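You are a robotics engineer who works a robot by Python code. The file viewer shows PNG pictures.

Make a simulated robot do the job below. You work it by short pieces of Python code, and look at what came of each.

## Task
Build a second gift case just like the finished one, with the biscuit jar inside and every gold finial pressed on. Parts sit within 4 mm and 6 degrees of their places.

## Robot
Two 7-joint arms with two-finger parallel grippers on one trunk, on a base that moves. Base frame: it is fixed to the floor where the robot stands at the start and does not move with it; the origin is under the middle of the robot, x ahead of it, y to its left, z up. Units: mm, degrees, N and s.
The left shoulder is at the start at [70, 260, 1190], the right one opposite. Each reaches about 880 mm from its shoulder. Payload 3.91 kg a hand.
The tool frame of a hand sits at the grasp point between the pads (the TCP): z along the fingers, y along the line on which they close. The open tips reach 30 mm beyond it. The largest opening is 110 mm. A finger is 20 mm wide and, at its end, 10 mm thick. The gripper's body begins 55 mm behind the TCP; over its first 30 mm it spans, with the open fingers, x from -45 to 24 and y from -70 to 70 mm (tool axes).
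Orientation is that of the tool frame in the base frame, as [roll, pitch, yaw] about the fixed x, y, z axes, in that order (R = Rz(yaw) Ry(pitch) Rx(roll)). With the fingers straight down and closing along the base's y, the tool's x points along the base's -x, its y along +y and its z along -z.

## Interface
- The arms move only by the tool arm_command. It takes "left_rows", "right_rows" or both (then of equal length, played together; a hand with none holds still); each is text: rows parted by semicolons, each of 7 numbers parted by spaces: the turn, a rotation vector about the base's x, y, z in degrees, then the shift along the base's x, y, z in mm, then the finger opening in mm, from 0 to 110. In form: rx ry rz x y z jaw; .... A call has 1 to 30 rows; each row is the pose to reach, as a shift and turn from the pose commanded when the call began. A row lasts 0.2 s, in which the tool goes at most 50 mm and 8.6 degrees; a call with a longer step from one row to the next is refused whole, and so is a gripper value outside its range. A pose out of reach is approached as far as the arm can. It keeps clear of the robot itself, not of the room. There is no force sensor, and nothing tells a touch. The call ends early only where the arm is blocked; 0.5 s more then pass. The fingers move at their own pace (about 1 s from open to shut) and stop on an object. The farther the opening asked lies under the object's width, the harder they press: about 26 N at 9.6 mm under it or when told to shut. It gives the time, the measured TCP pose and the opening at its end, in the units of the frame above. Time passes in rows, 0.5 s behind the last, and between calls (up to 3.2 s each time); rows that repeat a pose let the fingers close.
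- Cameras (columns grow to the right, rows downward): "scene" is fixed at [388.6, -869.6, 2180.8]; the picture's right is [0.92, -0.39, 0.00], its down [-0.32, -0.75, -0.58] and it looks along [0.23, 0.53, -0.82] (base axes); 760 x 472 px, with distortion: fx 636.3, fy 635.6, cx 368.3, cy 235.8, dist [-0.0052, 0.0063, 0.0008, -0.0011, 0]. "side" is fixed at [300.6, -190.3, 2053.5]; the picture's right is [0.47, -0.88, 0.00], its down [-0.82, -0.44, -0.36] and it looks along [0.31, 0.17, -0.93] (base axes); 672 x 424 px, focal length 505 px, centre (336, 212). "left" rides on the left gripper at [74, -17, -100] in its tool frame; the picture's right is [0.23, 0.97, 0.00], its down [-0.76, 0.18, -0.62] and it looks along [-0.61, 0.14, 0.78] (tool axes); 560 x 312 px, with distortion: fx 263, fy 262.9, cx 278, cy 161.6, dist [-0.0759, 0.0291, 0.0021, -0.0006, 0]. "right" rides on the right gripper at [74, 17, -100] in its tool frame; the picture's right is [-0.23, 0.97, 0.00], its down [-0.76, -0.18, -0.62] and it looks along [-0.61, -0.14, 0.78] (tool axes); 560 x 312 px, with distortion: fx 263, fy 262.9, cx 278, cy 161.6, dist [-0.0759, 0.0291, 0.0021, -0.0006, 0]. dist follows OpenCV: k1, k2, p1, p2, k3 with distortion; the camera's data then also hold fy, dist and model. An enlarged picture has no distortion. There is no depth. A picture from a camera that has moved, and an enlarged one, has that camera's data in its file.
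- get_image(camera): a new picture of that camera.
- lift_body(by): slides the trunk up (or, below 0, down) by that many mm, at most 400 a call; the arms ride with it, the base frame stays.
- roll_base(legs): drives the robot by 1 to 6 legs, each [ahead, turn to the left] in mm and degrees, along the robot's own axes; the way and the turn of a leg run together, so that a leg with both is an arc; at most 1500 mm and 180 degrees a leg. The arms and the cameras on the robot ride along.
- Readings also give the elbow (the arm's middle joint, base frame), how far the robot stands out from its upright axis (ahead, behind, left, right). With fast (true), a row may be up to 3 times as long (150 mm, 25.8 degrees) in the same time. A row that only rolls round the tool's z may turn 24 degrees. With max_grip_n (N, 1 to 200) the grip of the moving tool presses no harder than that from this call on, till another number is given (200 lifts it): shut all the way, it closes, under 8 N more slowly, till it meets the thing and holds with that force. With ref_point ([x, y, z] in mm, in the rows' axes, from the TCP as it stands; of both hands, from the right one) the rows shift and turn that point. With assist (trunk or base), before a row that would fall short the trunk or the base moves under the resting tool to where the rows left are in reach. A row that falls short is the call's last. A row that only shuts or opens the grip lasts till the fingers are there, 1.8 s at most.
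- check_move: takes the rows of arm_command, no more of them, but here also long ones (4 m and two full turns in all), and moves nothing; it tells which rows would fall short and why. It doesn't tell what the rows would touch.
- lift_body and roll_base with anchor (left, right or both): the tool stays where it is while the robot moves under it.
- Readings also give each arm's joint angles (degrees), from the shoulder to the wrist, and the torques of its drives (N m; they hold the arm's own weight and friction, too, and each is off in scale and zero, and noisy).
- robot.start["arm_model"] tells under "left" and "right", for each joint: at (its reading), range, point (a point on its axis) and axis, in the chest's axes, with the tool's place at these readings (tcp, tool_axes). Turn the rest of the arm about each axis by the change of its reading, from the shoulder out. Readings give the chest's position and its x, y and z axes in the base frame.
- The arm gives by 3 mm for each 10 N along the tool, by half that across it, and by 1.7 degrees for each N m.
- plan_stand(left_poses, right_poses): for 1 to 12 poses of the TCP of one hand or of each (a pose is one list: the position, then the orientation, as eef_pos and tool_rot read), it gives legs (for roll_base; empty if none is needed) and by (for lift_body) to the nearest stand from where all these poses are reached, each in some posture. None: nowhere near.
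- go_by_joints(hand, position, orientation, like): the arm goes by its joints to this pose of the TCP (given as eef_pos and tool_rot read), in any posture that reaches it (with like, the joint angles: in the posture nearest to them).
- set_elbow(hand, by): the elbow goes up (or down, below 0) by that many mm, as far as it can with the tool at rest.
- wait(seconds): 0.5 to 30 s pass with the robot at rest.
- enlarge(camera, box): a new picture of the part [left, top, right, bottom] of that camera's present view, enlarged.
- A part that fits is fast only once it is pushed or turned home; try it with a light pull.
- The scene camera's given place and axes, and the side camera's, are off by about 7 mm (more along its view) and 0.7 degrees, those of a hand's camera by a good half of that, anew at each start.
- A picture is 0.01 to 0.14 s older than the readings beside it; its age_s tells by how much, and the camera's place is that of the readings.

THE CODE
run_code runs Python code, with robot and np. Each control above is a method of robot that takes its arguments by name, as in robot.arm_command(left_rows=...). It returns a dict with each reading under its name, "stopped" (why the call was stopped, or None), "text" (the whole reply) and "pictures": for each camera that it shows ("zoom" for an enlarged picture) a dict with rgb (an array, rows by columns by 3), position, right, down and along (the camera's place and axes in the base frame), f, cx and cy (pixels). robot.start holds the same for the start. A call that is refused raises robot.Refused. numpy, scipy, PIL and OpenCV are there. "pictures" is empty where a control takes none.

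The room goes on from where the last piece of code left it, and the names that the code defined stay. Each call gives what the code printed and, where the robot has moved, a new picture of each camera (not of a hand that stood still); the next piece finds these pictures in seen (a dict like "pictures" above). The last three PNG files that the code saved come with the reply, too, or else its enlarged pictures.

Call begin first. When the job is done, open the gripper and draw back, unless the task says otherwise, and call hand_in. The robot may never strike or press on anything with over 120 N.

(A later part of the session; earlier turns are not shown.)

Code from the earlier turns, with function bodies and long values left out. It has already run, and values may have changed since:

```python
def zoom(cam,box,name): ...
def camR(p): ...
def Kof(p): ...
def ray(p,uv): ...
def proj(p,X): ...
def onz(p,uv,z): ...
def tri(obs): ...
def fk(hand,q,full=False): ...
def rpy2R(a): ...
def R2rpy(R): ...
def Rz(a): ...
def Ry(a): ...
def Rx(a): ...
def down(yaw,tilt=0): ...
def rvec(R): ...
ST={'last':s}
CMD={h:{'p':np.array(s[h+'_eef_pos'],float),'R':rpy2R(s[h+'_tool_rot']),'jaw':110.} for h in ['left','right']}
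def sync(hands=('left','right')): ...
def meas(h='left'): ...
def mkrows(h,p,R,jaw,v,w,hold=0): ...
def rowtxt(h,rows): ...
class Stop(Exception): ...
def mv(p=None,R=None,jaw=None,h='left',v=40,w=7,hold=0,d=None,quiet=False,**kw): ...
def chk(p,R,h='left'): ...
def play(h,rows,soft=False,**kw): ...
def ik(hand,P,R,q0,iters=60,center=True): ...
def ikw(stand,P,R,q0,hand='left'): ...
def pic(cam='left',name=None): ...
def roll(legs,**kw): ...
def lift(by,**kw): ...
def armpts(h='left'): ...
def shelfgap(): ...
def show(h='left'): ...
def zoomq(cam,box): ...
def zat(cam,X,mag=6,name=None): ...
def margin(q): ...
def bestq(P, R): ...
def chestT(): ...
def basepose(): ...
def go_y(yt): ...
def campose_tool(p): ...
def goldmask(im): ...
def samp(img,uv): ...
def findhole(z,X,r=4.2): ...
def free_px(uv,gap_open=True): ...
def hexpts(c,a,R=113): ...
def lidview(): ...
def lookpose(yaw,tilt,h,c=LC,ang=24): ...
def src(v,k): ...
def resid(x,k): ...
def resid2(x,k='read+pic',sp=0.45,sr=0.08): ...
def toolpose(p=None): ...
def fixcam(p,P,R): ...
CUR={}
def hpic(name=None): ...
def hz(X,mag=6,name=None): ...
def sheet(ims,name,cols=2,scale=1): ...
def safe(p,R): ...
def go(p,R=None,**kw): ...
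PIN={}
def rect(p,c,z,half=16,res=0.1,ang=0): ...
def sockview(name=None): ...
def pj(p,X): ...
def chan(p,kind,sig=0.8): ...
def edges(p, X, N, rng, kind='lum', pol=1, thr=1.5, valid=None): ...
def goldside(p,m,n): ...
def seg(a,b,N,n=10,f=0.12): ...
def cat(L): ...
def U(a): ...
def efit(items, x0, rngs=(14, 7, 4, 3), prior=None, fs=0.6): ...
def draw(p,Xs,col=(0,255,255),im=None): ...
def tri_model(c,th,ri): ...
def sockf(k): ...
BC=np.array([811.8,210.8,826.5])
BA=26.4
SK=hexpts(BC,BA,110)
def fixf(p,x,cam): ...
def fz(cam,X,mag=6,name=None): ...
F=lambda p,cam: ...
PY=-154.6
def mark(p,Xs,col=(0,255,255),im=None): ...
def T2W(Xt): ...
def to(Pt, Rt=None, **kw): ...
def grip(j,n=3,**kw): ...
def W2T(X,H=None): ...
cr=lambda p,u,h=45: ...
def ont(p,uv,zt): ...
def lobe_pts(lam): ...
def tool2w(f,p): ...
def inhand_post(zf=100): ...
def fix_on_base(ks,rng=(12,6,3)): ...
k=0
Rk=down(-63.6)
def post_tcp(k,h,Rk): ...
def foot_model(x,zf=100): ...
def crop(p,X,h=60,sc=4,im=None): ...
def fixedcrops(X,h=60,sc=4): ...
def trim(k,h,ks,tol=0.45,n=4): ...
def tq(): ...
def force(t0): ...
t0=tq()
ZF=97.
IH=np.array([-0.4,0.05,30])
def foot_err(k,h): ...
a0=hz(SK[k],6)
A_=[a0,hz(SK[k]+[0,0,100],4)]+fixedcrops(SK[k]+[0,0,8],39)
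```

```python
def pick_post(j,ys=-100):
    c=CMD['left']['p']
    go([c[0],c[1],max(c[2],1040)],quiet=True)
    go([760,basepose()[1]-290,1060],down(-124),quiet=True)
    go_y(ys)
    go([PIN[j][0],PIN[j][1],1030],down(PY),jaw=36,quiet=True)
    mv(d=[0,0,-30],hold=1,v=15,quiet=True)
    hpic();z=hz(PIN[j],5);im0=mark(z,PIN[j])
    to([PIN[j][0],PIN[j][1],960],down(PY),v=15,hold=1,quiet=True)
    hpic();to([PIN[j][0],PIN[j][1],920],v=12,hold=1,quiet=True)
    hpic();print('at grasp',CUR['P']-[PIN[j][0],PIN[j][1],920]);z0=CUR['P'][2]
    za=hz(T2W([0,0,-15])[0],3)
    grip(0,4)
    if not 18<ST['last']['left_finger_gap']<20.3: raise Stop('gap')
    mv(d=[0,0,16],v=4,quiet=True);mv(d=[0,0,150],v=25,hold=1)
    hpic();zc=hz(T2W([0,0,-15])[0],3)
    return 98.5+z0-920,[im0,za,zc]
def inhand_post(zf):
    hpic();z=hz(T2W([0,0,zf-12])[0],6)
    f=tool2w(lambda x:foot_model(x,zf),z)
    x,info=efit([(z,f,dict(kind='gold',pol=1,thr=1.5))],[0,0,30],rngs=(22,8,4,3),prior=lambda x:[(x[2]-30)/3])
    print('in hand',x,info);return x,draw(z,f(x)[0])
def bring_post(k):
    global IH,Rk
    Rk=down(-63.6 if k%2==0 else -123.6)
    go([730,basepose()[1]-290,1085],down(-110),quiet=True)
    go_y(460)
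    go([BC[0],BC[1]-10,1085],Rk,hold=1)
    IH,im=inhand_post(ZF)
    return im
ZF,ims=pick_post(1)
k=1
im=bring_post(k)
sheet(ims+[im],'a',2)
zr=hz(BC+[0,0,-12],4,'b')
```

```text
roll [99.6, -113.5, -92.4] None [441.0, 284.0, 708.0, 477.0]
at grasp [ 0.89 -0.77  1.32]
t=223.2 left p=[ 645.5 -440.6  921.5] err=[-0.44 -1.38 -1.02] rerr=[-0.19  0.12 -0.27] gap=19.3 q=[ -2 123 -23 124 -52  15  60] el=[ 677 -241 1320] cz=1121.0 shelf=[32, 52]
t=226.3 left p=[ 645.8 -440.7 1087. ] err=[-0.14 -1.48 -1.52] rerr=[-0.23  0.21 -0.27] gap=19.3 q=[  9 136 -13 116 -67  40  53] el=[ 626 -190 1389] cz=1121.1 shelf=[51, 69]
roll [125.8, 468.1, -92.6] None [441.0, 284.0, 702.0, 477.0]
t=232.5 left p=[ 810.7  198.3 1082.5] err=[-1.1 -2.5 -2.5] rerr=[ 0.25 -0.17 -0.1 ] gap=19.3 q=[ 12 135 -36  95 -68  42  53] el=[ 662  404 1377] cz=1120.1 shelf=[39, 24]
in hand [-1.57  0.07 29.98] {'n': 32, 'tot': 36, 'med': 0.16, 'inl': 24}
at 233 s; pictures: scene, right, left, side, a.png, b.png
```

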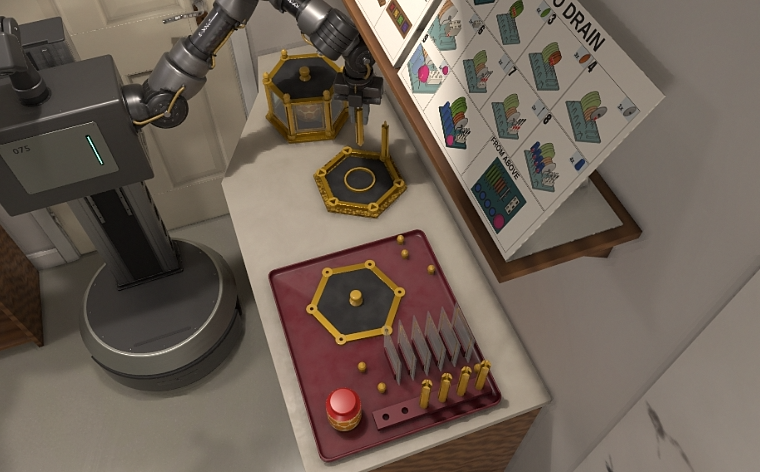

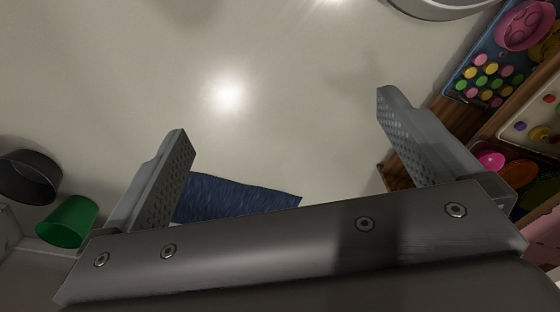

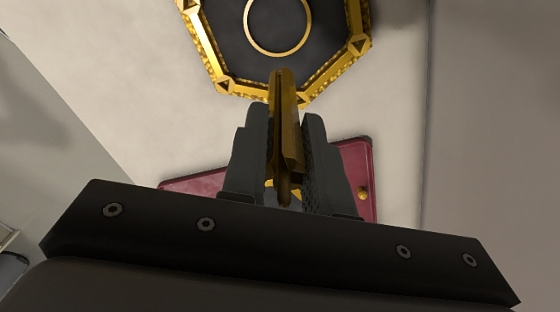

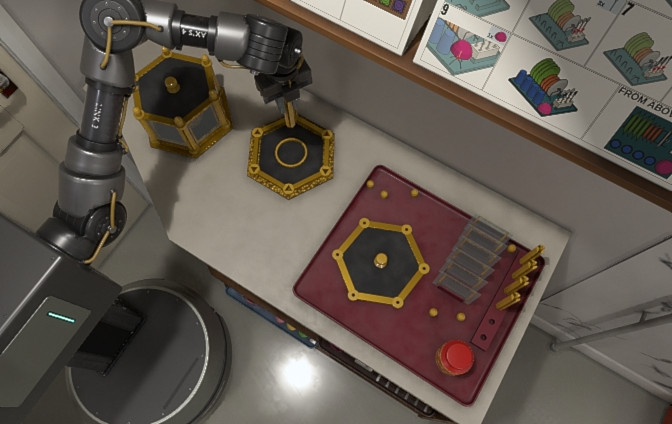

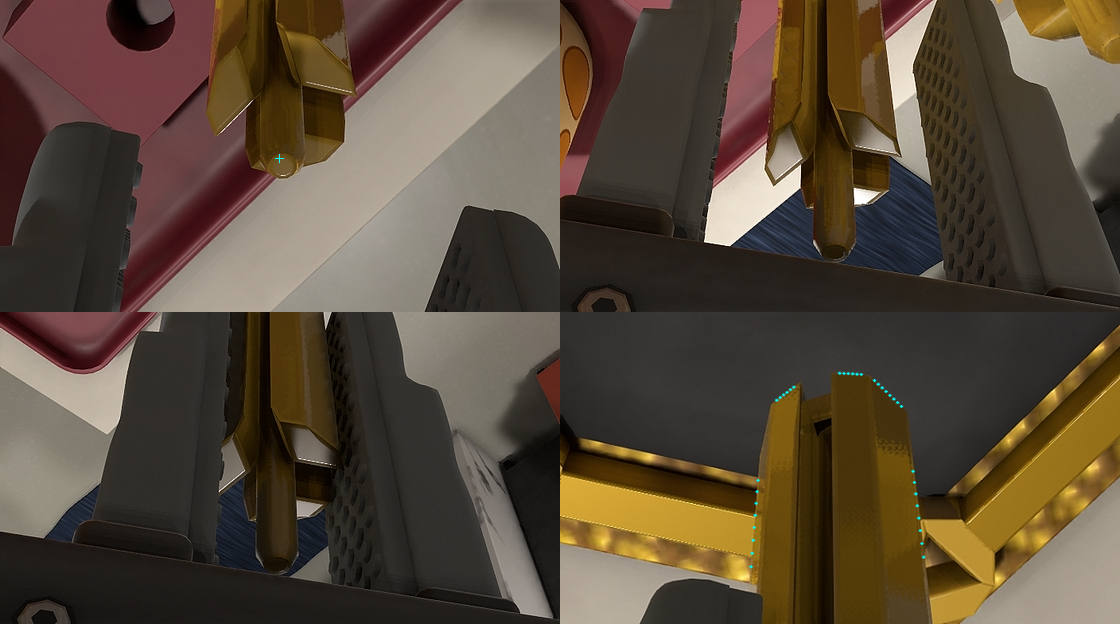

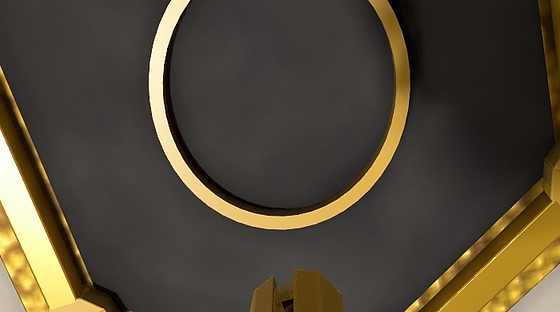

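```python
RINGV=[]
def post_tcp(k,h,Rk): return SK[k]+[0,0,h]-Rk@np.array([IH[0],IH[1],ZF])
def zerr(): return meas()[0][2]-CMD['left']['p'][2]
def place_post(k,ks):
    global Rk
    Rk=Rz(IH[2]-30)@Rk
    P=post_tcp(k,50,Rk)
    go([P[0],P[1],CMD['left']['p'][2]-15],Rk,quiet=True)
    go(P,Rk,v=25,hold=1)
    x,ims=fix_on_base(ks)
    if free_px(proj(CUR['p'],BC)[0]): RINGV.append(hz(BC+[0,0,-12],3))
    to(post_tcp(k,17,Rk),v=12,hold=2,quiet=True)
    x,ims=fix_on_base(ks,rng=(8,4,3))
    print('tilt',rvec(CUR['R']@Rk.T))
    if not trim(k,17,ks,tol=0.5): raise Stop('trim')
    im0=hz(SK[k],6)
    mv(d=[0,0,-6],v=2.5,quiet=True);e0=zerr()
    mv(d=[0,0,-7],v=2.5,hold=1,quiet=True);print('z give',e0,zerr())
    x,ims=fix_on_base(ks_other(k,ks),rng=(8,4,3)) if ks_other(k,ks) else (hpic(),None)
    e=foot_err(k,0);print('foot',e)
    if e[2]>7.5: raise Stop('not entering')
    mv(d=[-e[0]*0.7,-e[1]*0.7,-e[2]-2],v=2,hold=1);hpic()
    e=foot_err(k,0);print('seated',e)
    im1=hz(SK[k],6)
    if e[2]>2: raise Stop('not seated')
    grip(24,2,quiet=True);grip(36,2,quiet=True)
    mv(d=[0,0,30],v=10,quiet=True);mv(d=[0,0,50],v=20,hold=1)
    hpic()
    return [im0,im1,hz(SK[k]+[0,0,100],4),np.hstack(fixedcrops(SK[k]+[0,0,8],35))]
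def ks_other(k,ks): return [j for j in ks if j!=k and free_px(proj(CUR['p'],SK[j])[0]) and proj(CUR['p'],SK[j])[0][1]>20]
ims=place_post(1,[1,2,3,4,5])
sheet(ims,'a',2)
```

```text
t=236.0 left p=[818.3 320.5 976.5] err=[-1.22 -1.42  0.18] rerr=[-0.06 -0.08  0.02] gap=19.3 q=[ 38 133 -65 108 -63  26  48] el=[ 682  512 1315] cz=1120.1 shelf=[51, 71]
base seen off by [-0.25 -0.39 -0.6 ] {'n': 80, 'tot': 90, 'med': 0.29, 'inl': 75}
base seen off by [-0.12 -0.78 -0.92] {'n': 75, 'tot': 90, 'med': 0.33, 'inl': 60}
tilt [-0.04 -0.05 -0.  ]
foot err [ 0.43 -0.63 -1.28]
base seen off by [-0.3  -0.76 -1.1 ] {'n': 77, 'tot': 90, 'med': 0.34, 'inl': 58}
foot err [ 0.69 -0.77 -1.1 ]
base seen off by [-0.63 -0.71 -0.4 ] {'n': 73, 'tot': 90, 'med': 0.29, 'inl': 51}
foot err [ 0.28  0.49 -0.42]
base seen off by [-0.4  -0.66 -0.8 ] {'n': 73, 'tot': 90, 'med': 0.25, 'inl': 59}
foot err [-0.39  0.82 -0.76]
base seen off by [-0.53 -0.51 -0.93] {'n': 76, 'tot': 90, 'med': 0.39, 'inl': 54}
foot err [ 0.59 -0.71 -0.41]
Traceback (most recent call last):
  File "code44", line 32, in <module>
    ims=place_post(1,[1,2,3,4,5])
  File "code44", line 16, in place_post
    if not trim(k,17,ks,tol=0.5): raise Stop('trim')
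                                  ^^^^^^^^^^^^^^^^^^
Stop: trim
at 240 s; pictures: scene, left, side, 509_zoom.png, 510_zoom.png, 511_zoom.png
```

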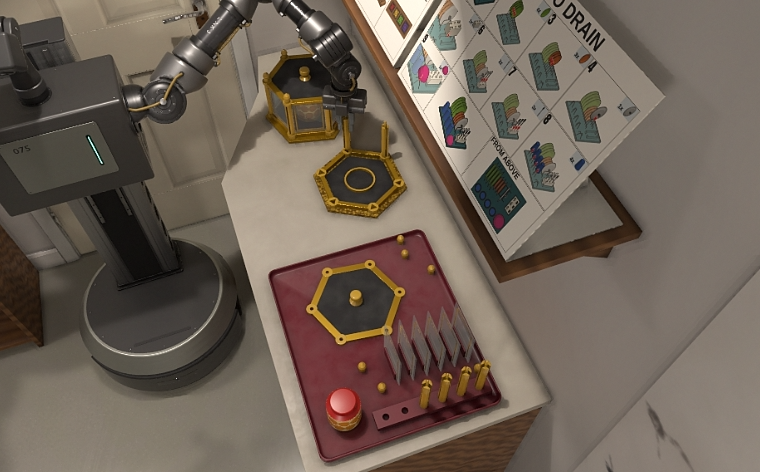

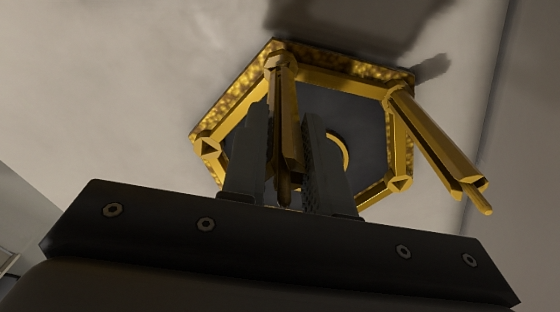

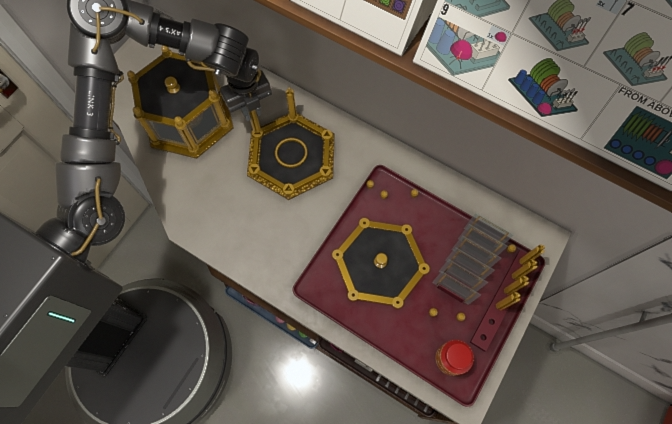

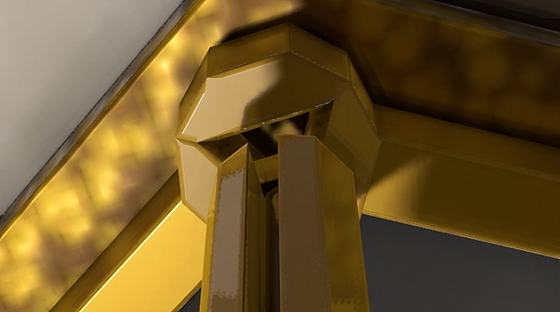

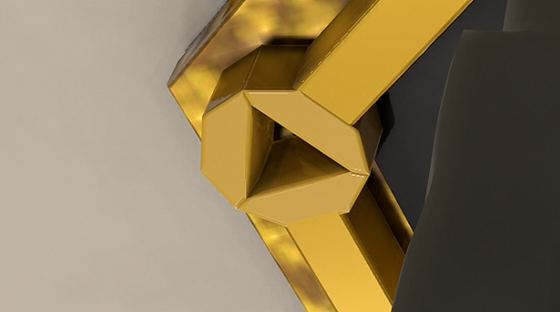

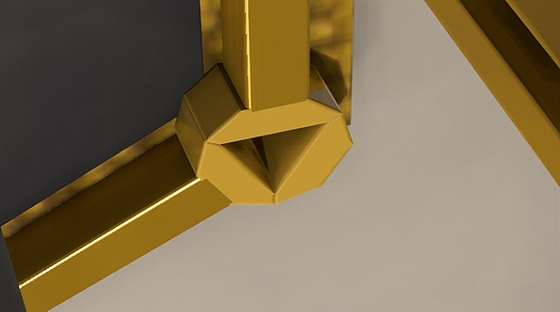

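```python
BC[2]=825.8;SK=hexpts(BC,BA,110)
def trim(k,h,ks,tol=0.5,n=3,g=0.55):
    for i in range(n):
        e=foot_err(k,h)
        if np.hypot(*e[:2])<tol: break
        mv(d=[-e[0]*g,-e[1]*g,0],hold=2,quiet=True)
        x,ims=fix_on_base(ks,rng=(8,4,3))
    e=foot_err(k,h);print('foot err',e);return np.hypot(*e[:2])<1.1
def lower_post(k,ks):
    if not trim(k,17,ks): raise Stop('trim')
    im0=hz(SK[k],6)
    mv(d=[0,0,-6],v=2.5,quiet=True);e0=zerr()
    mv(d=[0,0,-6],v=2.5,hold=1,quiet=True);print('z give',e0,zerr())
    ko=ks_other(k,ks)
    if ko: fix_on_base(ko,rng=(8,4,3))
    else: hpic()
    e=foot_err(k,0);print('foot',e)
    if e[2]>8: raise Stop('not entering')
    g=0.55 if ko else 0
    mv(d=[-e[0]*g,-e[1]*g,-e[2]-1.5],v=2,hold=1)
    if ko: fix_on_base(ko,rng=(8,4,3))
    else: hpic()
    e=foot_err(k,0);print('seated',e)
    im1=hz(SK[k],6)
    if e[2]>2: raise Stop('not seated')
    grip(24,2,quiet=True);grip(36,2,quiet=True)
    mv(d=[0,0,30],v=10,quiet=True);mv(d=[0,0,50],v=20,hold=1)
    hpic()
    return [im0,im1,hz(SK[k]+[0,0,100],4),np.hstack(fixedcrops(SK[k]+[0,0,8],35))]
def hover_post(k,ks):
    global Rk
    Rk=Rz(IH[2]-30)@Rk
    P=post_tcp(k,50,Rk)
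    go([P[0],P[1],CMD['left']['p'][2]-5],Rk,quiet=True)
    go(P,Rk,v=25,hold=1)
    x,ims=fix_on_base(ks)
    to(post_tcp(k,17,Rk),v=12,hold=2,quiet=True)
    x,ims=fix_on_base(ks,rng=(8,4,3))
    print('tilt',rvec(CUR['R']@Rk.T))
x,_=fix_on_base([1,2,5])
ims=lower_post(1,[1,2,5])
sheet(ims,'a',2)
```

```text
base seen off by [-0.5  -0.43 -0.15] {'n': 75, 'tot': 90, 'med': 0.34, 'inl': 54}
base seen off by [-1.19 -0.25  0.61] {'n': 76, 'tot': 90, 'med': 0.41, 'inl': 52}
foot err [-0.21 -0.19 -0.67]
z give -1.3017345729022054 -2.6017345729022736
base seen off by [-0.79 -0.63 -0.36] {'n': 60, 'tot': 60, 'med': 0.28, 'inl': 57}
foot [ 0.15 -0.45  3.69]
t=243.7 left p=[818.  321.4 927.2] err=[-0.24 -1.85  0.99] rerr=[-0.14 -0.39  0.02] gap=19.3 q=[ 42 129 -72 110 -60  19  50] el=[ 697  512 1288] cz=1120.2 shelf=[59, 79]
base seen off by [-0.53 -0.19  0.89] {'n': 60, 'tot': 60, 'med': 0.37, 'inl': 60}
seated [-0.17 -0.74  0.39]
t=248.1 left p=[ 816.7  320.4 1005.3] err=[-1.54 -2.85 -0.91] rerr=[0.11 0.17 0.02] gap=35.9 q=[ 36 136 -61 108 -65  30  47] el=[ 674  510 1337] cz=1120.1 shelf=[51, 65]
at 248 s; pictures: scene, left, side, a.png
```

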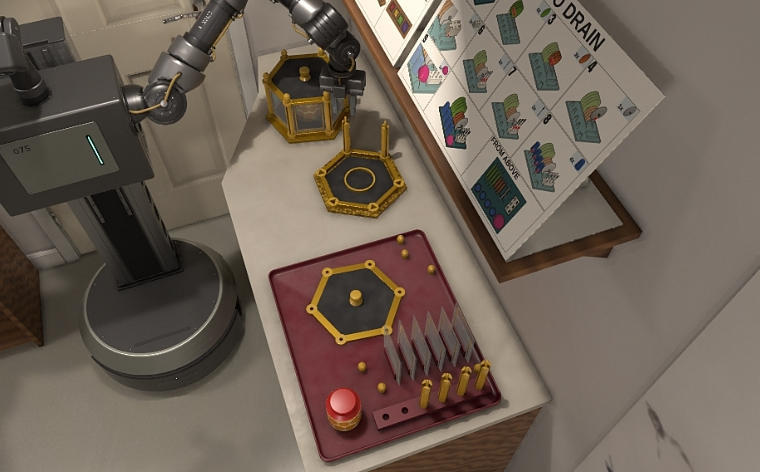

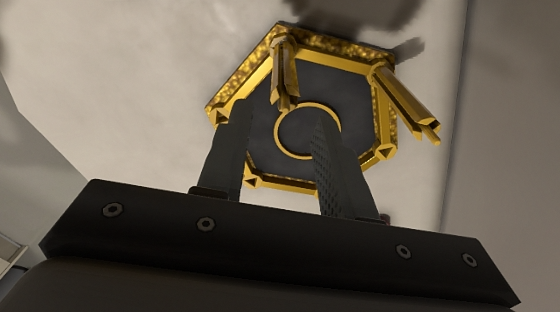

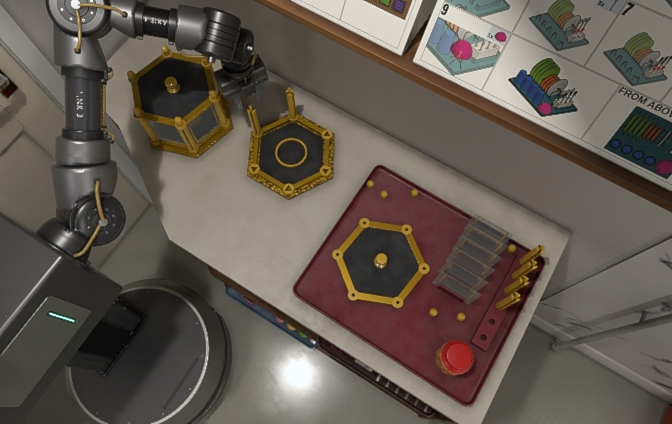

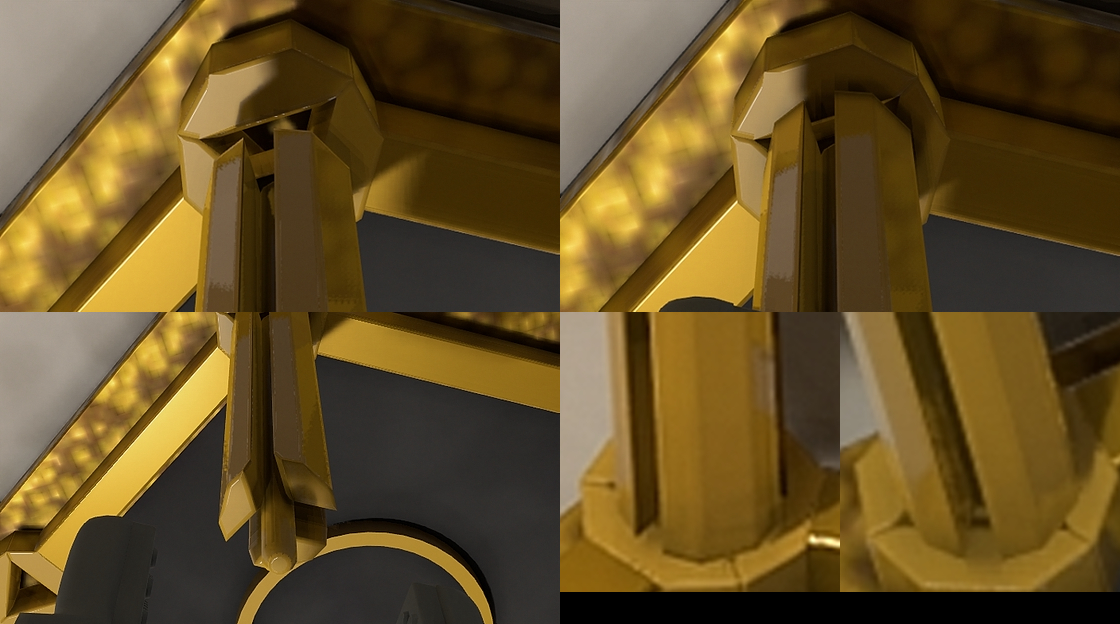

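```python
def bring_post(k):
    global IH,Rk
    Rk=down(-63.6 if k%2==0 else -123.6)
    go([720,basepose()[1]-290,1085],down(-110),quiet=True)
    go_y(460)
    go([690,130,1085],down(-110),hold=1,quiet=True)
    IH,im=inhand_post(ZF)
    if np.hypot(IH[0],IH[1])>3 or abs(IH[2]-30)>5: raise Stop('grasp')
    return im
ZF,ims=pick_post(2)
im=bring_post(2)
sheet(ims+[im],'a',2)
hover_post(2,[2,3,4,5])
sheet(lower_post(2,[2,3,4,5]),'b',2)
```

```text
roll [103.5, -89.5, -92.3] None [442.0, 284.0, 707.0, 477.0]
at grasp [-0.02 -1.02  0.48]
t=261.9 left p=[ 688.7 -444.3  921.4] err=[ 0.35 -0.51 -0.64] rerr=[-0.04  0.31 -0.19] gap=19.0 q=[ -5 120 -19 112 -56  19  51] el=[ 692 -226 1298] cz=1121.0 shelf=[41, 61]
t=265.4 left p=[ 686.6 -443.4 1087.1] err=[-1.75  0.39 -0.94] rerr=[-0.08  0.18 -0.29] gap=19.0 q=[  3 136 -15 105 -65  42  44] el=[ 625 -197 1388] cz=1120.6 shelf=[52, 56]
roll [121.6, 456.5, -92.4] None [445.0, 284.0, 692.0, 477.0]
in hand [ 0.31 -0.03 29.15] {'n': 36, 'tot': 36, 'med': 0.18, 'inl': 36}
t=275.1 left p=[718.9 271.3 975.6] err=[-1.44 -0.11  0.82] rerr=[ 0.13 -0.49  0.05] gap=19.0 q=[ 41 131 -52 129 -69  21 130] el=[ 687  500 1306] cz=1121.0 shelf=[54, 74]
base seen off by [ 0.61 -1.34 -0.59] {'n': 54, 'tot': 60, 'med': 0.18, 'inl': 52}
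base seen off by [-0.51 -0.96 -0.46] {'n': 43, 'tot': 60, 'med': 0.12, 'inl': 41}
tilt [ 0.19 -0.44  0.04]
base seen off by [-0.43 -1.35  0.31] {'n': 44, 'tot': 60, 'med': 0.09, 'inl': 43}
base seen off by [ 0.25 -1.06  0.08] {'n': 43, 'tot': 60, 'med': 0.08, 'inl': 42}
foot err [-0.1   0.11 -0.7 ]
z give -0.08883510148837104 0.11116489851156075
base seen off by [-0.18 -1.09 -0.02] {'n': 30, 'tot': 30, 'med': 0.14, 'inl': 29}
foot [-0.37  0.44  4.06]
t=280.5 left p=[720.2 271.8 927.4] err=[-0.78  2.6   4.17] rerr=[ 0.04 -0.31  0.25] gap=19.0 q=[ 43 127 -61 129 -65  13 130] el=[ 703  492 1281] cz=1120.9 shelf=[63, 83]
base seen off by [ 0.38 -0.02 -0.04] {'n': 30, 'tot': 30, 'med': 0.11, 'inl': 30}
seated [-0.09  0.28  2.3 ]
Traceback (most recent call last):
  File "code46", line 15, in <module>
    sheet(lower_post(2,[2,3,4,5]),'b',2)
          ~~~~~~~~~~^^^^^^^^^^^^^
  File "code45", line 26, in lower_post
    if e[2]>2: raise Stop('not seated')
               ^^^^^^^^^^^^^^^^^^^^^^^^
Stop: not seated
at 281 s; pictures: scene, right, left, side, a.png
```

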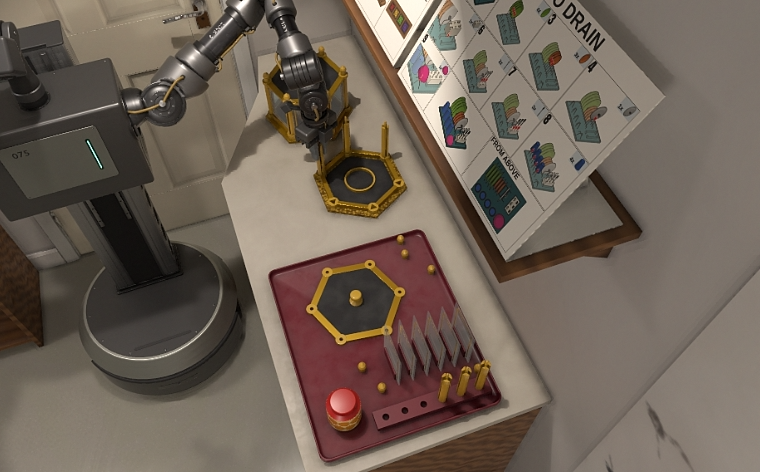

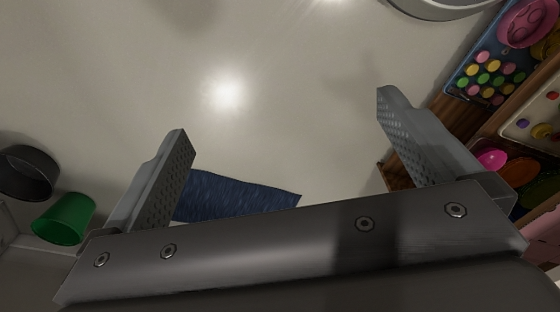

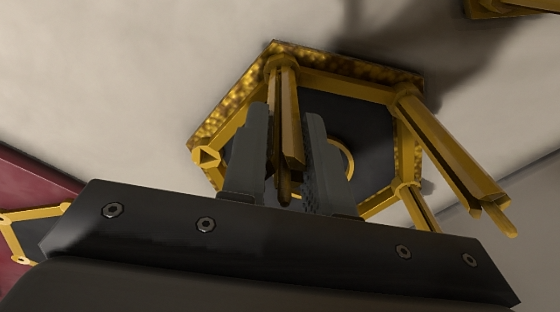

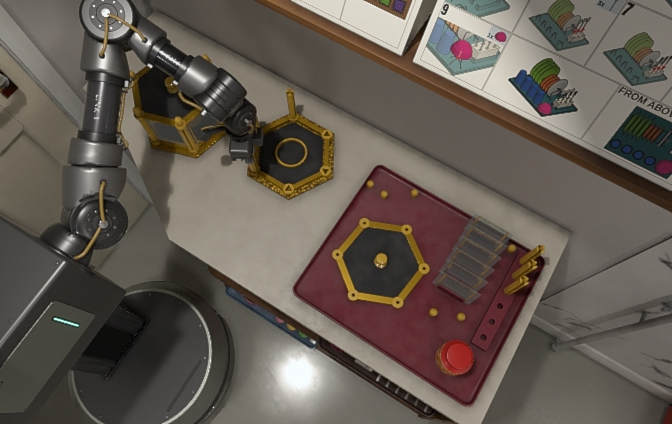

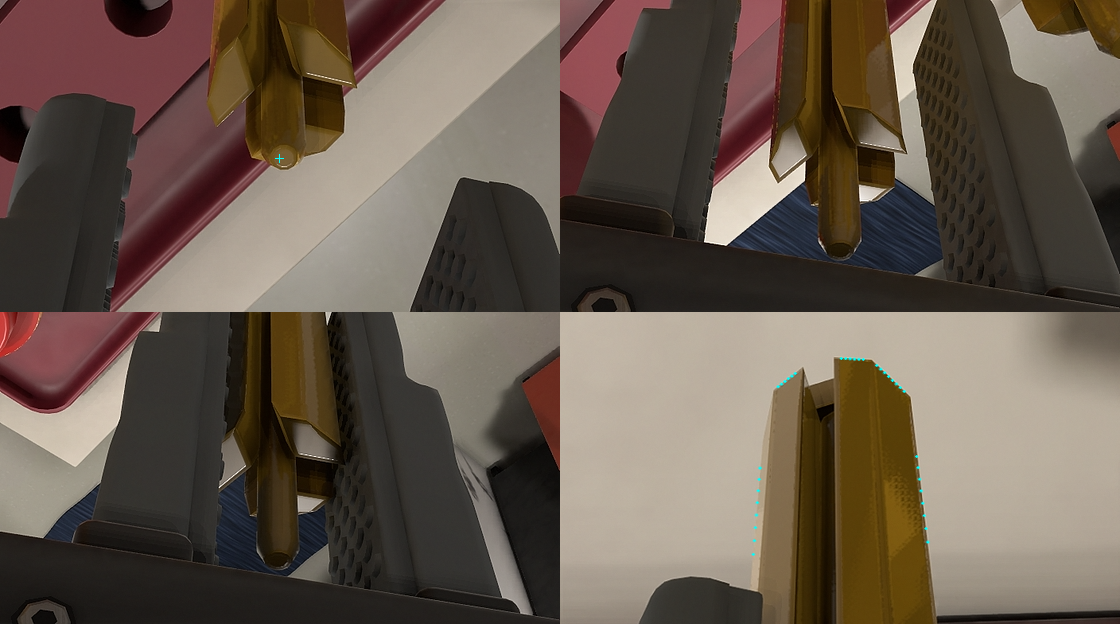

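```python
hpic();print(CUR['P'],ZF)
sheet([hz(SK[2],6),hz(T2W([0,0,-15])[0],3)]+fixedcrops(SK[2]+[0,0,8],39),'a',2)
```

```text
[720.13 271.55 927.05] 98.98476683403112
at 281 s; pictures: a.png
```

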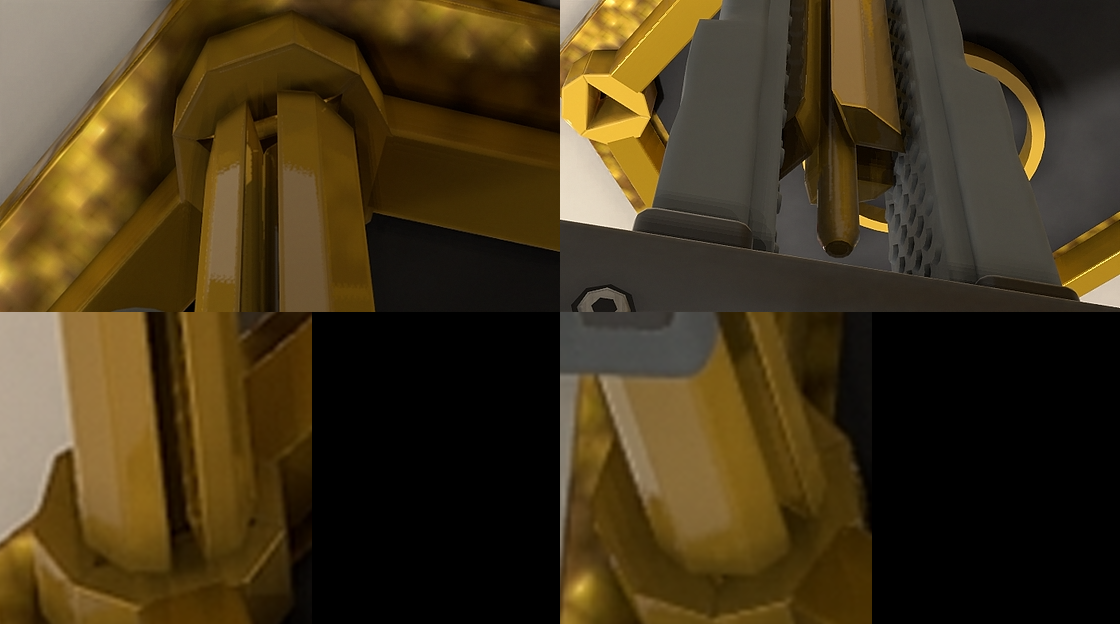

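```python
def release_post(k):
    grip(24,2,quiet=True);grip(36,2,quiet=True)
    mv(d=[0,0,30],v=10,quiet=True);mv(d=[0,0,50],v=20,hold=1)
    hpic()
def lower_post(k,ks):
    if not trim(k,17,ks): raise Stop('trim')
    im0=hz(SK[k],6)
    mv(d=[0,0,-6],v=2.5,quiet=True);e0=zerr()
    mv(d=[0,0,-6],v=2.5,hold=1,quiet=True);print('z give',e0,zerr())
    ko=ks_other(k,ks)
    if ko: fix_on_base(ko,rng=(8,4,3))
    else: hpic()
    e=foot_err(k,0);print('foot',e)
    if e[2]>8: raise Stop('not entering')
    g=0.55 if ko else 0
    mv(d=[-e[0]*g,-e[1]*g,-e[2]-1.0],v=2,hold=1)
    if ko: fix_on_base(ko,rng=(8,4,3))
    else: hpic()
    e=foot_err(k,0);print('seated',e)
    im1=hz(SK[k],6)
    if e[2]>3: raise Stop('not seated')
    release_post(k)
    return [im0,im1,hz(SK[k]+[0,0,100],4),np.hstack(fixedcrops(SK[k]+[0,0,8],35))]
mv(d=[0,0,2],quiet=True)
release_post(2)
ZF,ims=pick_post(3);ZF+=0.7
im=bring_post(5)
sheet(ims+[im],'a',2)
hover_post(5,[3,4,5])
sheet(lower_post(5,[3,4,5]),'b',2)
```

```text
t=285.4 left p=[ 718.3  271.8 1004.8] err=[-2.68  2.6  -0.43] rerr=[ 0.13 -0.27  0.05] gap=36.1 q=[ 40 134 -48 128 -70  26 129] el=[ 675  505 1324] cz=1119.5 shelf=[55, 75]
roll [98.7, -89.6, -92.7] None [442.0, 284.0, 706.0, 477.0]
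at grasp [ 0.84 -0.54 -1.01]
t=299.6 left p=[ 732.9 -447.9  919.2] err=[-0.31  0.26 -1.69] rerr=[-0.04 -0.04 -0.11] gap=19.1 q=[ -4 119 -24 104 -55  21  43] el=[ 690 -231 1292] cz=1120.9 shelf=[44, 64]
t=302.6 left p=[ 732.2 -449.3 1084.3] err=[-1.01 -1.14 -2.59] rerr=[-0.   -0.13 -0.11] gap=19.1 q=[  0 136 -21  96 -63  43  36] el=[ 626 -214 1390] cz=1121.0 shelf=[49, 38]
roll [126.1, 467.9, -92.7] None [445.0, 284.0, 692.0, 477.0]
in hand [-1.47  0.05 30.15] {'n': 36, 'tot': 36, 'med': 0.34, 'inl': 34}
t=312.4 left p=[903.  151.8 973.8] err=[-1.19  0.63 -0.19] rerr=[-0.17  0.11  0.15] gap=19.1 q=[ -9 120 -31  70 -60  41  45] el=[ 713  320 1289] cz=1120.9 shelf=[45, 65]
base seen off by [-0.98 -0.04  0.03] {'n': 87, 'tot': 90, 'med': 0.43, 'inl': 57}
base seen off by [-0.22 -0.15  0.08] {'n': 65, 'tot': 90, 'med': 0.33, 'inl': 57}
tilt [-0.07  0.11  0.14]
base seen off by [ 0.6  -0.6   0.56] {'n': 67, 'tot': 90, 'med': 0.41, 'inl': 56}
base seen off by [-1.27 -1.18 -0.26] {'n': 67, 'tot': 90, 'med': 0.29, 'inl': 58}
base seen off by [-1.24 -1.05  0.01] {'n': 66, 'tot': 90, 'med': 0.29, 'inl': 55}
foot err [ 0.14  0.47 -0.5 ]
z give -0.5114579277278608 -0.6114579277278835
base seen off by [-0.39 -0.71  0.19] {'n': 53, 'tot': 60, 'med': 0.2, 'inl': 49}
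foot [0.31 0.21 4.34]
t=318.4 left p=[903.6 152.  923.9] err=[-0.16  0.36  0.32] rerr=[-0.08  0.06  0.15] gap=19.1 q=[-10 115 -31  72 -56  36  48] el=[ 727  321 1262] cz=1121.8 shelf=[64, 84]
base seen off by [-0.28 -0.01  0.49] {'n': 60, 'tot': 60, 'med': 0.32, 'inl': 51}
seated [-0.13  0.24 -0.6 ]
t=322.6 left p=[ 903.5  152.6 1005. ] err=[-0.26  0.96  1.42] rerr=[-0.08  0.06  0.15] gap=36.1 q=[ -9 123 -32  70 -60  45  44] el=[ 705  314 1306] cz=1121.8 shelf=[35, 55]
at 323 s; pictures: scene, right, left, side, a.png, b.png
```

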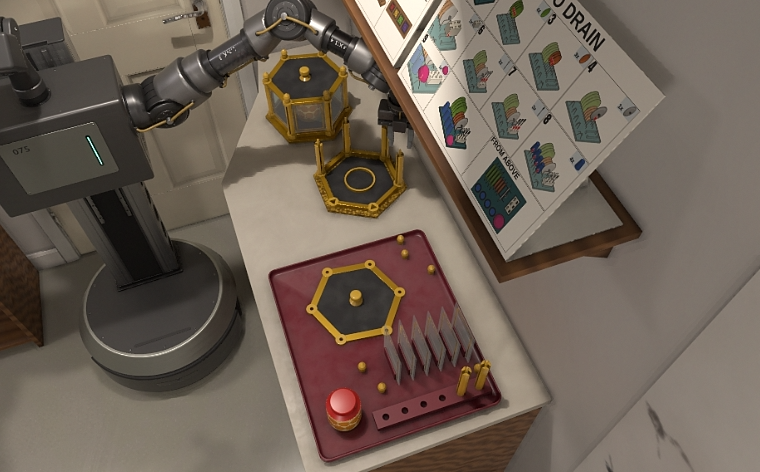

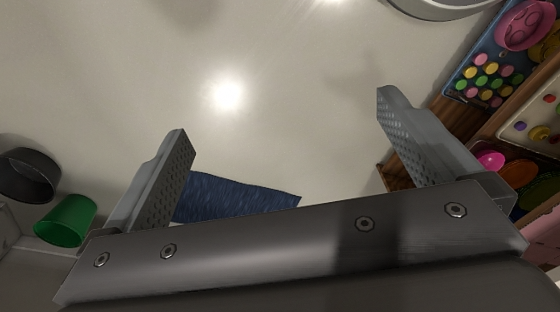

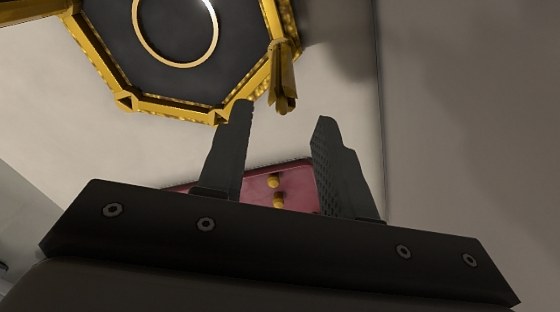

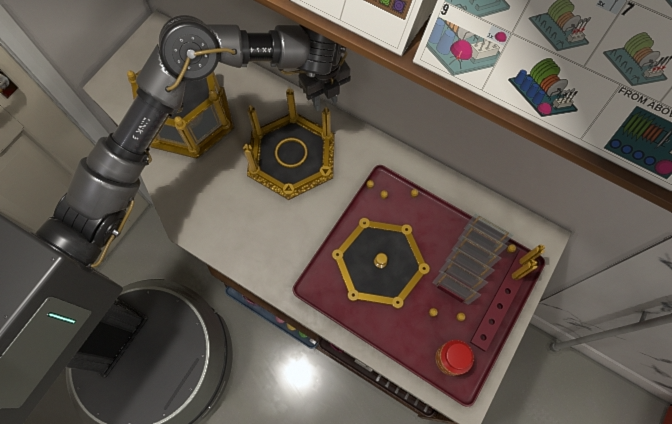

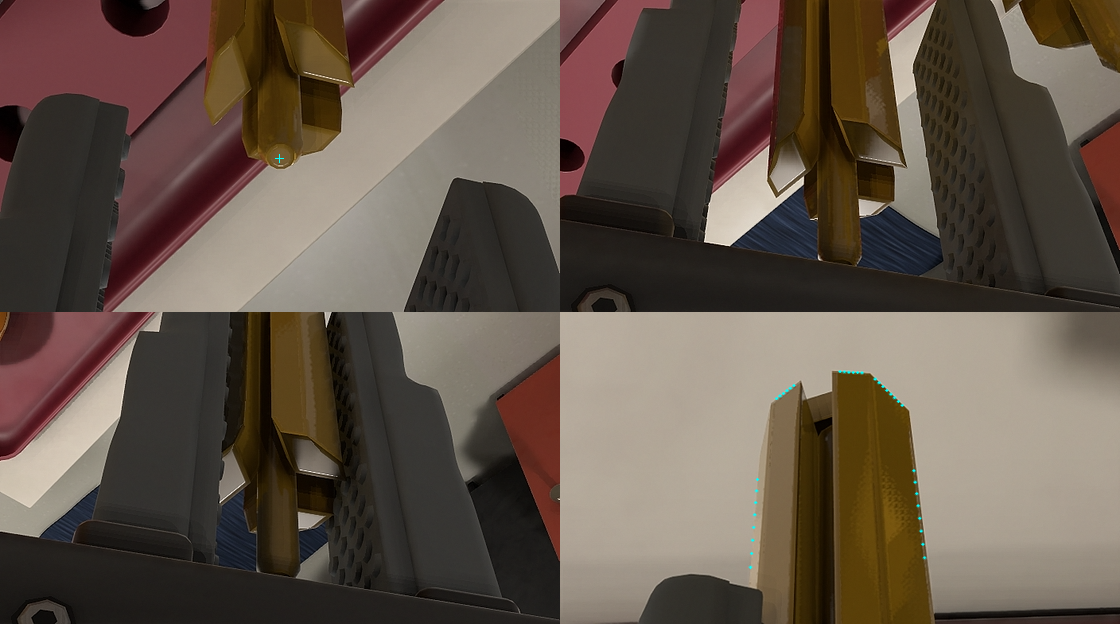

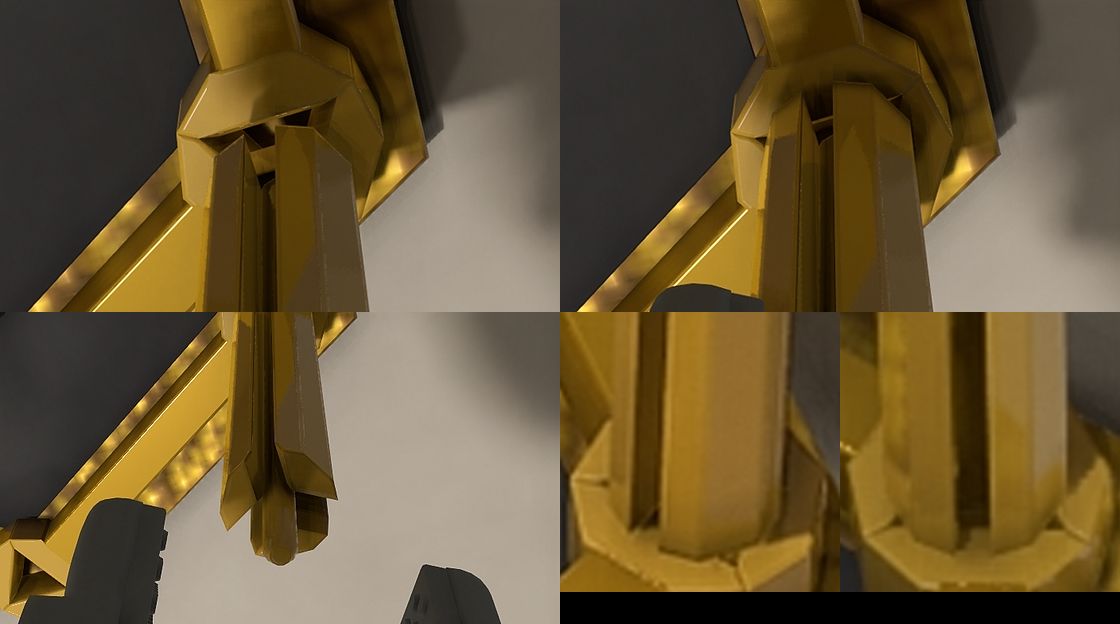

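```python
ZF,ims=pick_post(4,-130);ZF+=0.7
im=bring_post(3)
sheet(ims+[im],'a',2)
hover_post(3,[3,4])
sheet(lower_post(3,[3,4]),'b',2)
```

```text
roll [95.0, -127.4, -93.0] None [442.0, 284.0, 707.0, 477.0]
at grasp [-0.75  1.99 -0.39]
t=334.8 left p=[ 774.4 -449.2  919.6] err=[0.64 0.16 0.04] rerr=[-0.24  0.26 -0.19] gap=19.1 q=[  5 118 -35  99 -56  24  34] el=[ 695 -238 1285] cz=1120.4 shelf=[48, 68]
t=337.5 left p=[ 773.3 -449.6 1087. ] err=[-0.46 -0.24  1.44] rerr=[-0.2   0.17 -0.19] gap=19.1 q=[  3 136 -30  91 -63  45  27] el=[ 624 -238 1383] cz=1119.5 shelf=[49, 26]
roll [124.2, 470.0, -92.4] None [444.0, 284.0, 698.0, 477.0]
in hand [-0.38 -0.12 29.37] {'n': 36, 'tot': 36, 'med': 0.28, 'inl': 36}
t=347.5 left p=[712.7 163.  976.8] err=[-0.89  0.87  2.19] rerr=[ 0.06  0.08 -0.17] gap=19.1 q=[ 13 123 -26 117 -66  23  79] el=[ 708  394 1313] cz=1120.7 shelf=[31, 51]
base seen off by [-0.78 -0.66  0.7 ] {'n': 52, 'tot': 60, 'med': 0.34, 'inl': 40}
base seen off by [ 0.84 -1.12 -1.74] {'n': 40, 'tot': 60, 'med': 0.25, 'inl': 37}
tilt [ 0.07  0.08 -0.15]
base seen off by [ 0.81 -1.26 -2.25] {'n': 42, 'tot': 60, 'med': 0.25, 'inl': 38}
base seen off by [ 0.79 -1.22 -2.18] {'n': 43, 'tot': 60, 'med': 0.3, 'inl': 39}
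base seen off by [ 0.04 -1.46 -2.08] {'n': 41, 'tot': 60, 'med': 0.25, 'inl': 38}
foot err [-0.13 -0.41  2.33]
z give 0.8909154158576484 0.09091541585758023
base seen off by [-0.17 -0.48 -0.05] {'n': 30, 'tot': 30, 'med': 0.12, 'inl': 30}
foot [-0.28 -1.26  3.87]
t=353.9 left p=[712.6 161.6 925.3] err=[-2.55  2.35  1.86] rerr=[-0.14  0.33 -0.07] gap=19.1 q=[ 12 118 -30 118 -62  17  80] el=[ 725  384 1285] cz=1120.3 shelf=[47, 67]
base seen off by [-0.66  0.18 -0.08] {'n': 30, 'tot': 30, 'med': 0.14, 'inl': 30}
seated [-0.12 -1.09  0.59]
t=358.6 left p=[ 714.8  160.7 1005.6] err=[-0.35  1.45  2.16] rerr=[-0.28 -0.05 -0.17] gap=36.2 q=[ 13 126 -24 116 -66  27  78] el=[ 695  400 1329] cz=1120.3 shelf=[27, 47]
at 359 s; pictures: scene, right, left, side, a.png, b.png
```

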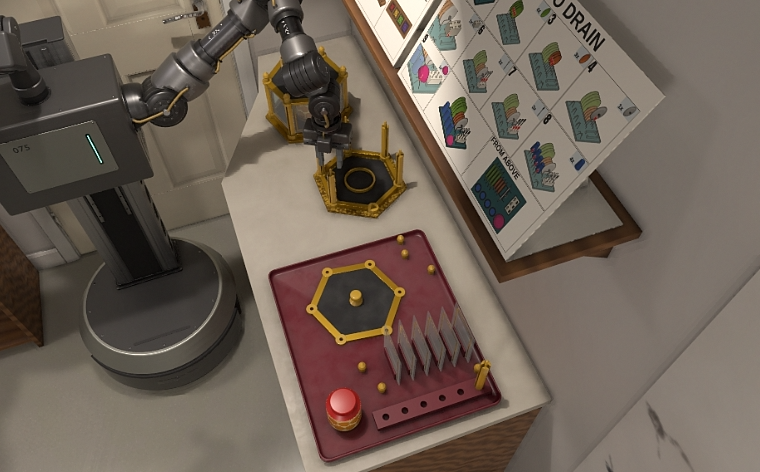

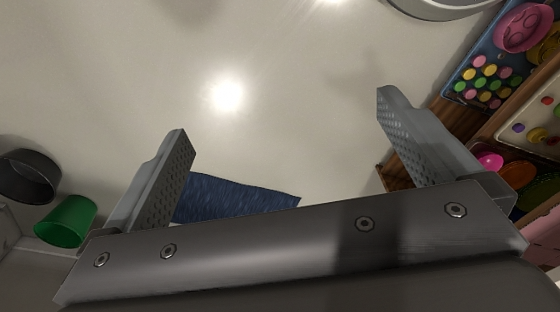

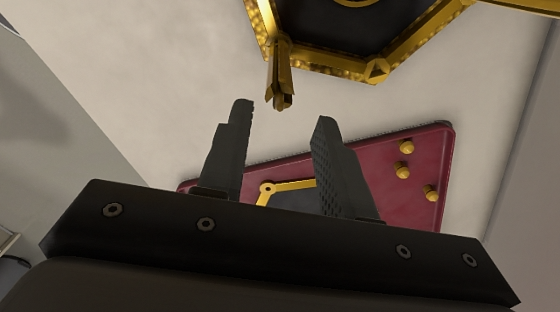

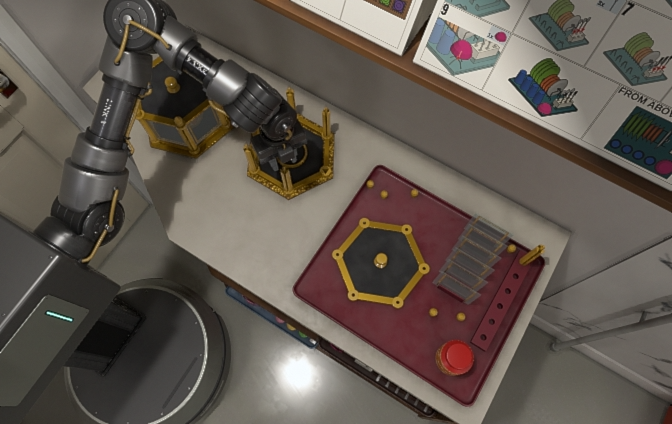

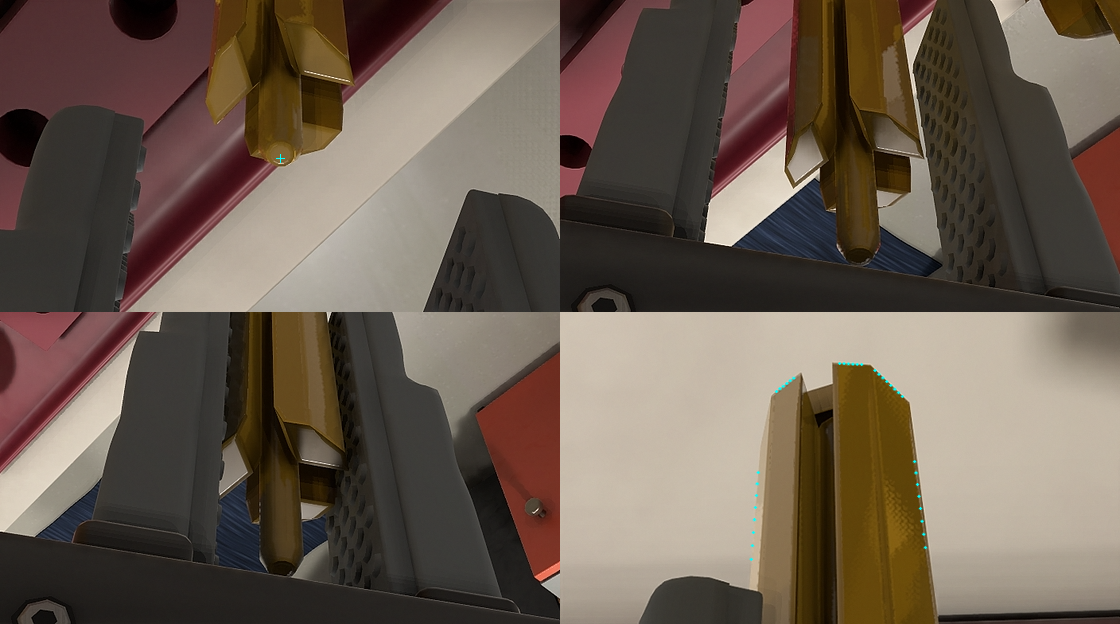

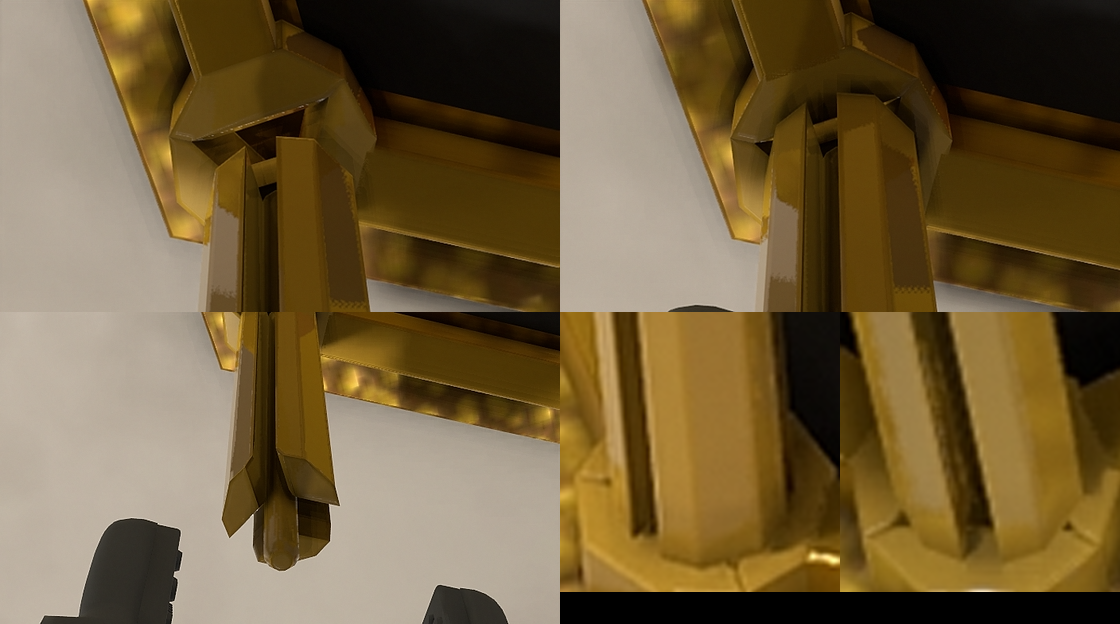

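```python
def pick_post(j,ys=-100):
    c=CMD['left']['p']
    go([c[0],c[1],max(c[2],1040)],quiet=True)
    go([760,basepose()[1]-290,1050],down(-124),quiet=True)
    go_y(ys)
    go([PIN[j][0],PIN[j][1],1030],down(PY),jaw=36,quiet=True)
    mv(d=[0,0,-30],hold=1,v=15,quiet=True)
    hpic();z=hz(PIN[j],5);im0=mark(z,PIN[j])
    to([PIN[j][0],PIN[j][1],960],down(PY),v=15,hold=1,quiet=True)
    hpic();e=np.array([PIN[j][0],PIN[j][1],920])-CUR['P'];mv(d=e*[.5,.5,1],v=12,hold=1,quiet=True)
    hpic();print('at grasp',CUR['P']-[PIN[j][0],PIN[j][1],920]);z0=CUR['P'][2]
    za=hz(T2W([0,0,-15])[0],3)
    grip(0,4)
    if not 18<ST['last']['left_finger_gap']<20.3: raise Stop('gap')
    mv(d=[0,0,16],v=4,quiet=True);mv(d=[0,0,110],v=25,hold=1)
    hpic();zc=hz(T2W([0,0,-15])[0],3)
    mv(d=[-90,0,20],quiet=True)
    return 99.2+z0-920,[im0,za,zc]
ZF,ims=pick_post(5,-160)
im=bring_post(4)
sheet(ims+[im],'a',2)
k=4;Rk=Rz(IH[2]-30)@Rk
P=post_tcp(k,50,Rk)
go([P[0],P[1],1080],Rk,quiet=True);go(P,Rk,v=25,hold=1)
x,ims=fix_on_base([4])
to(post_tcp(k,36,Rk),v=10,hold=2,quiet=True);x,ims2=fix_on_base([4],rng=(8,4,3))
trim(4,36,[4],tol=0.4)
sheet(ims+ims2,'b',2)
```

```text
roll [97.4, -154.5, -92.7] None [442.0, 284.0, 705.0, 477.0]
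at grasp [ 0.43 -1.1   0.72]
t=372.3 left p=[ 819.5 -455.   919.5] err=[ 0.16 -1.62 -2.11] rerr=[-0.11  0.22  0.15] gap=19.0 q=[  5 117 -39  90 -57  28  26] el=[ 699 -263 1278] cz=1119.2 shelf=[53, 73]
t=375.3 left p=[ 819.7 -456.8 1045.8] err=[ 0.36 -3.42 -1.81] rerr=[-0.11  0.22  0.05] gap=19.0 q=[  3 130 -34  85 -63  43  20] el=[ 656 -262 1350] cz=1119.8 shelf=[30, 35]
roll [124.4, 460.2, -92.9] None [442.0, 284.0, 695.0, 477.0]
in hand [ 0.83 -0.04 30.85] {'n': 36, 'tot': 36, 'med': 0.24, 'inl': 35}
t=386.5 left p=[805.5  98.6 975.5] err=[ 0.2  -1.7  -0.22] rerr=[ 0.18  0.09 -0.15] gap=19.0 q=[ -5 120 -18  90 -66  30 122] el=[ 710  318 1297] cz=1120.2 shelf=[39, 59]
base seen off by [-0.05 -0.15  0.12] {'n': 27, 'tot': 30, 'med': 0.33, 'inl': 24}
base seen off by [-0.15 -0.49  0.05] {'n': 23, 'tot': 30, 'med': 0.27, 'inl': 21}
base seen off by [-0.07 -0.58  0.07] {'n': 23, 'tot': 30, 'med': 0.2, 'inl': 22}
base seen off by [-0.07 -0.56  0.05] {'n': 22, 'tot': 30, 'med': 0.24, 'inl': 20}
base seen off by [-0.09 -0.59  0.07] {'n': 22, 'tot': 30, 'med': 0.34, 'inl': 21}
foot err [0.27 0.76 1.39]
at 390 s; pictures: scene, right, left, side, a.png, b.png
```

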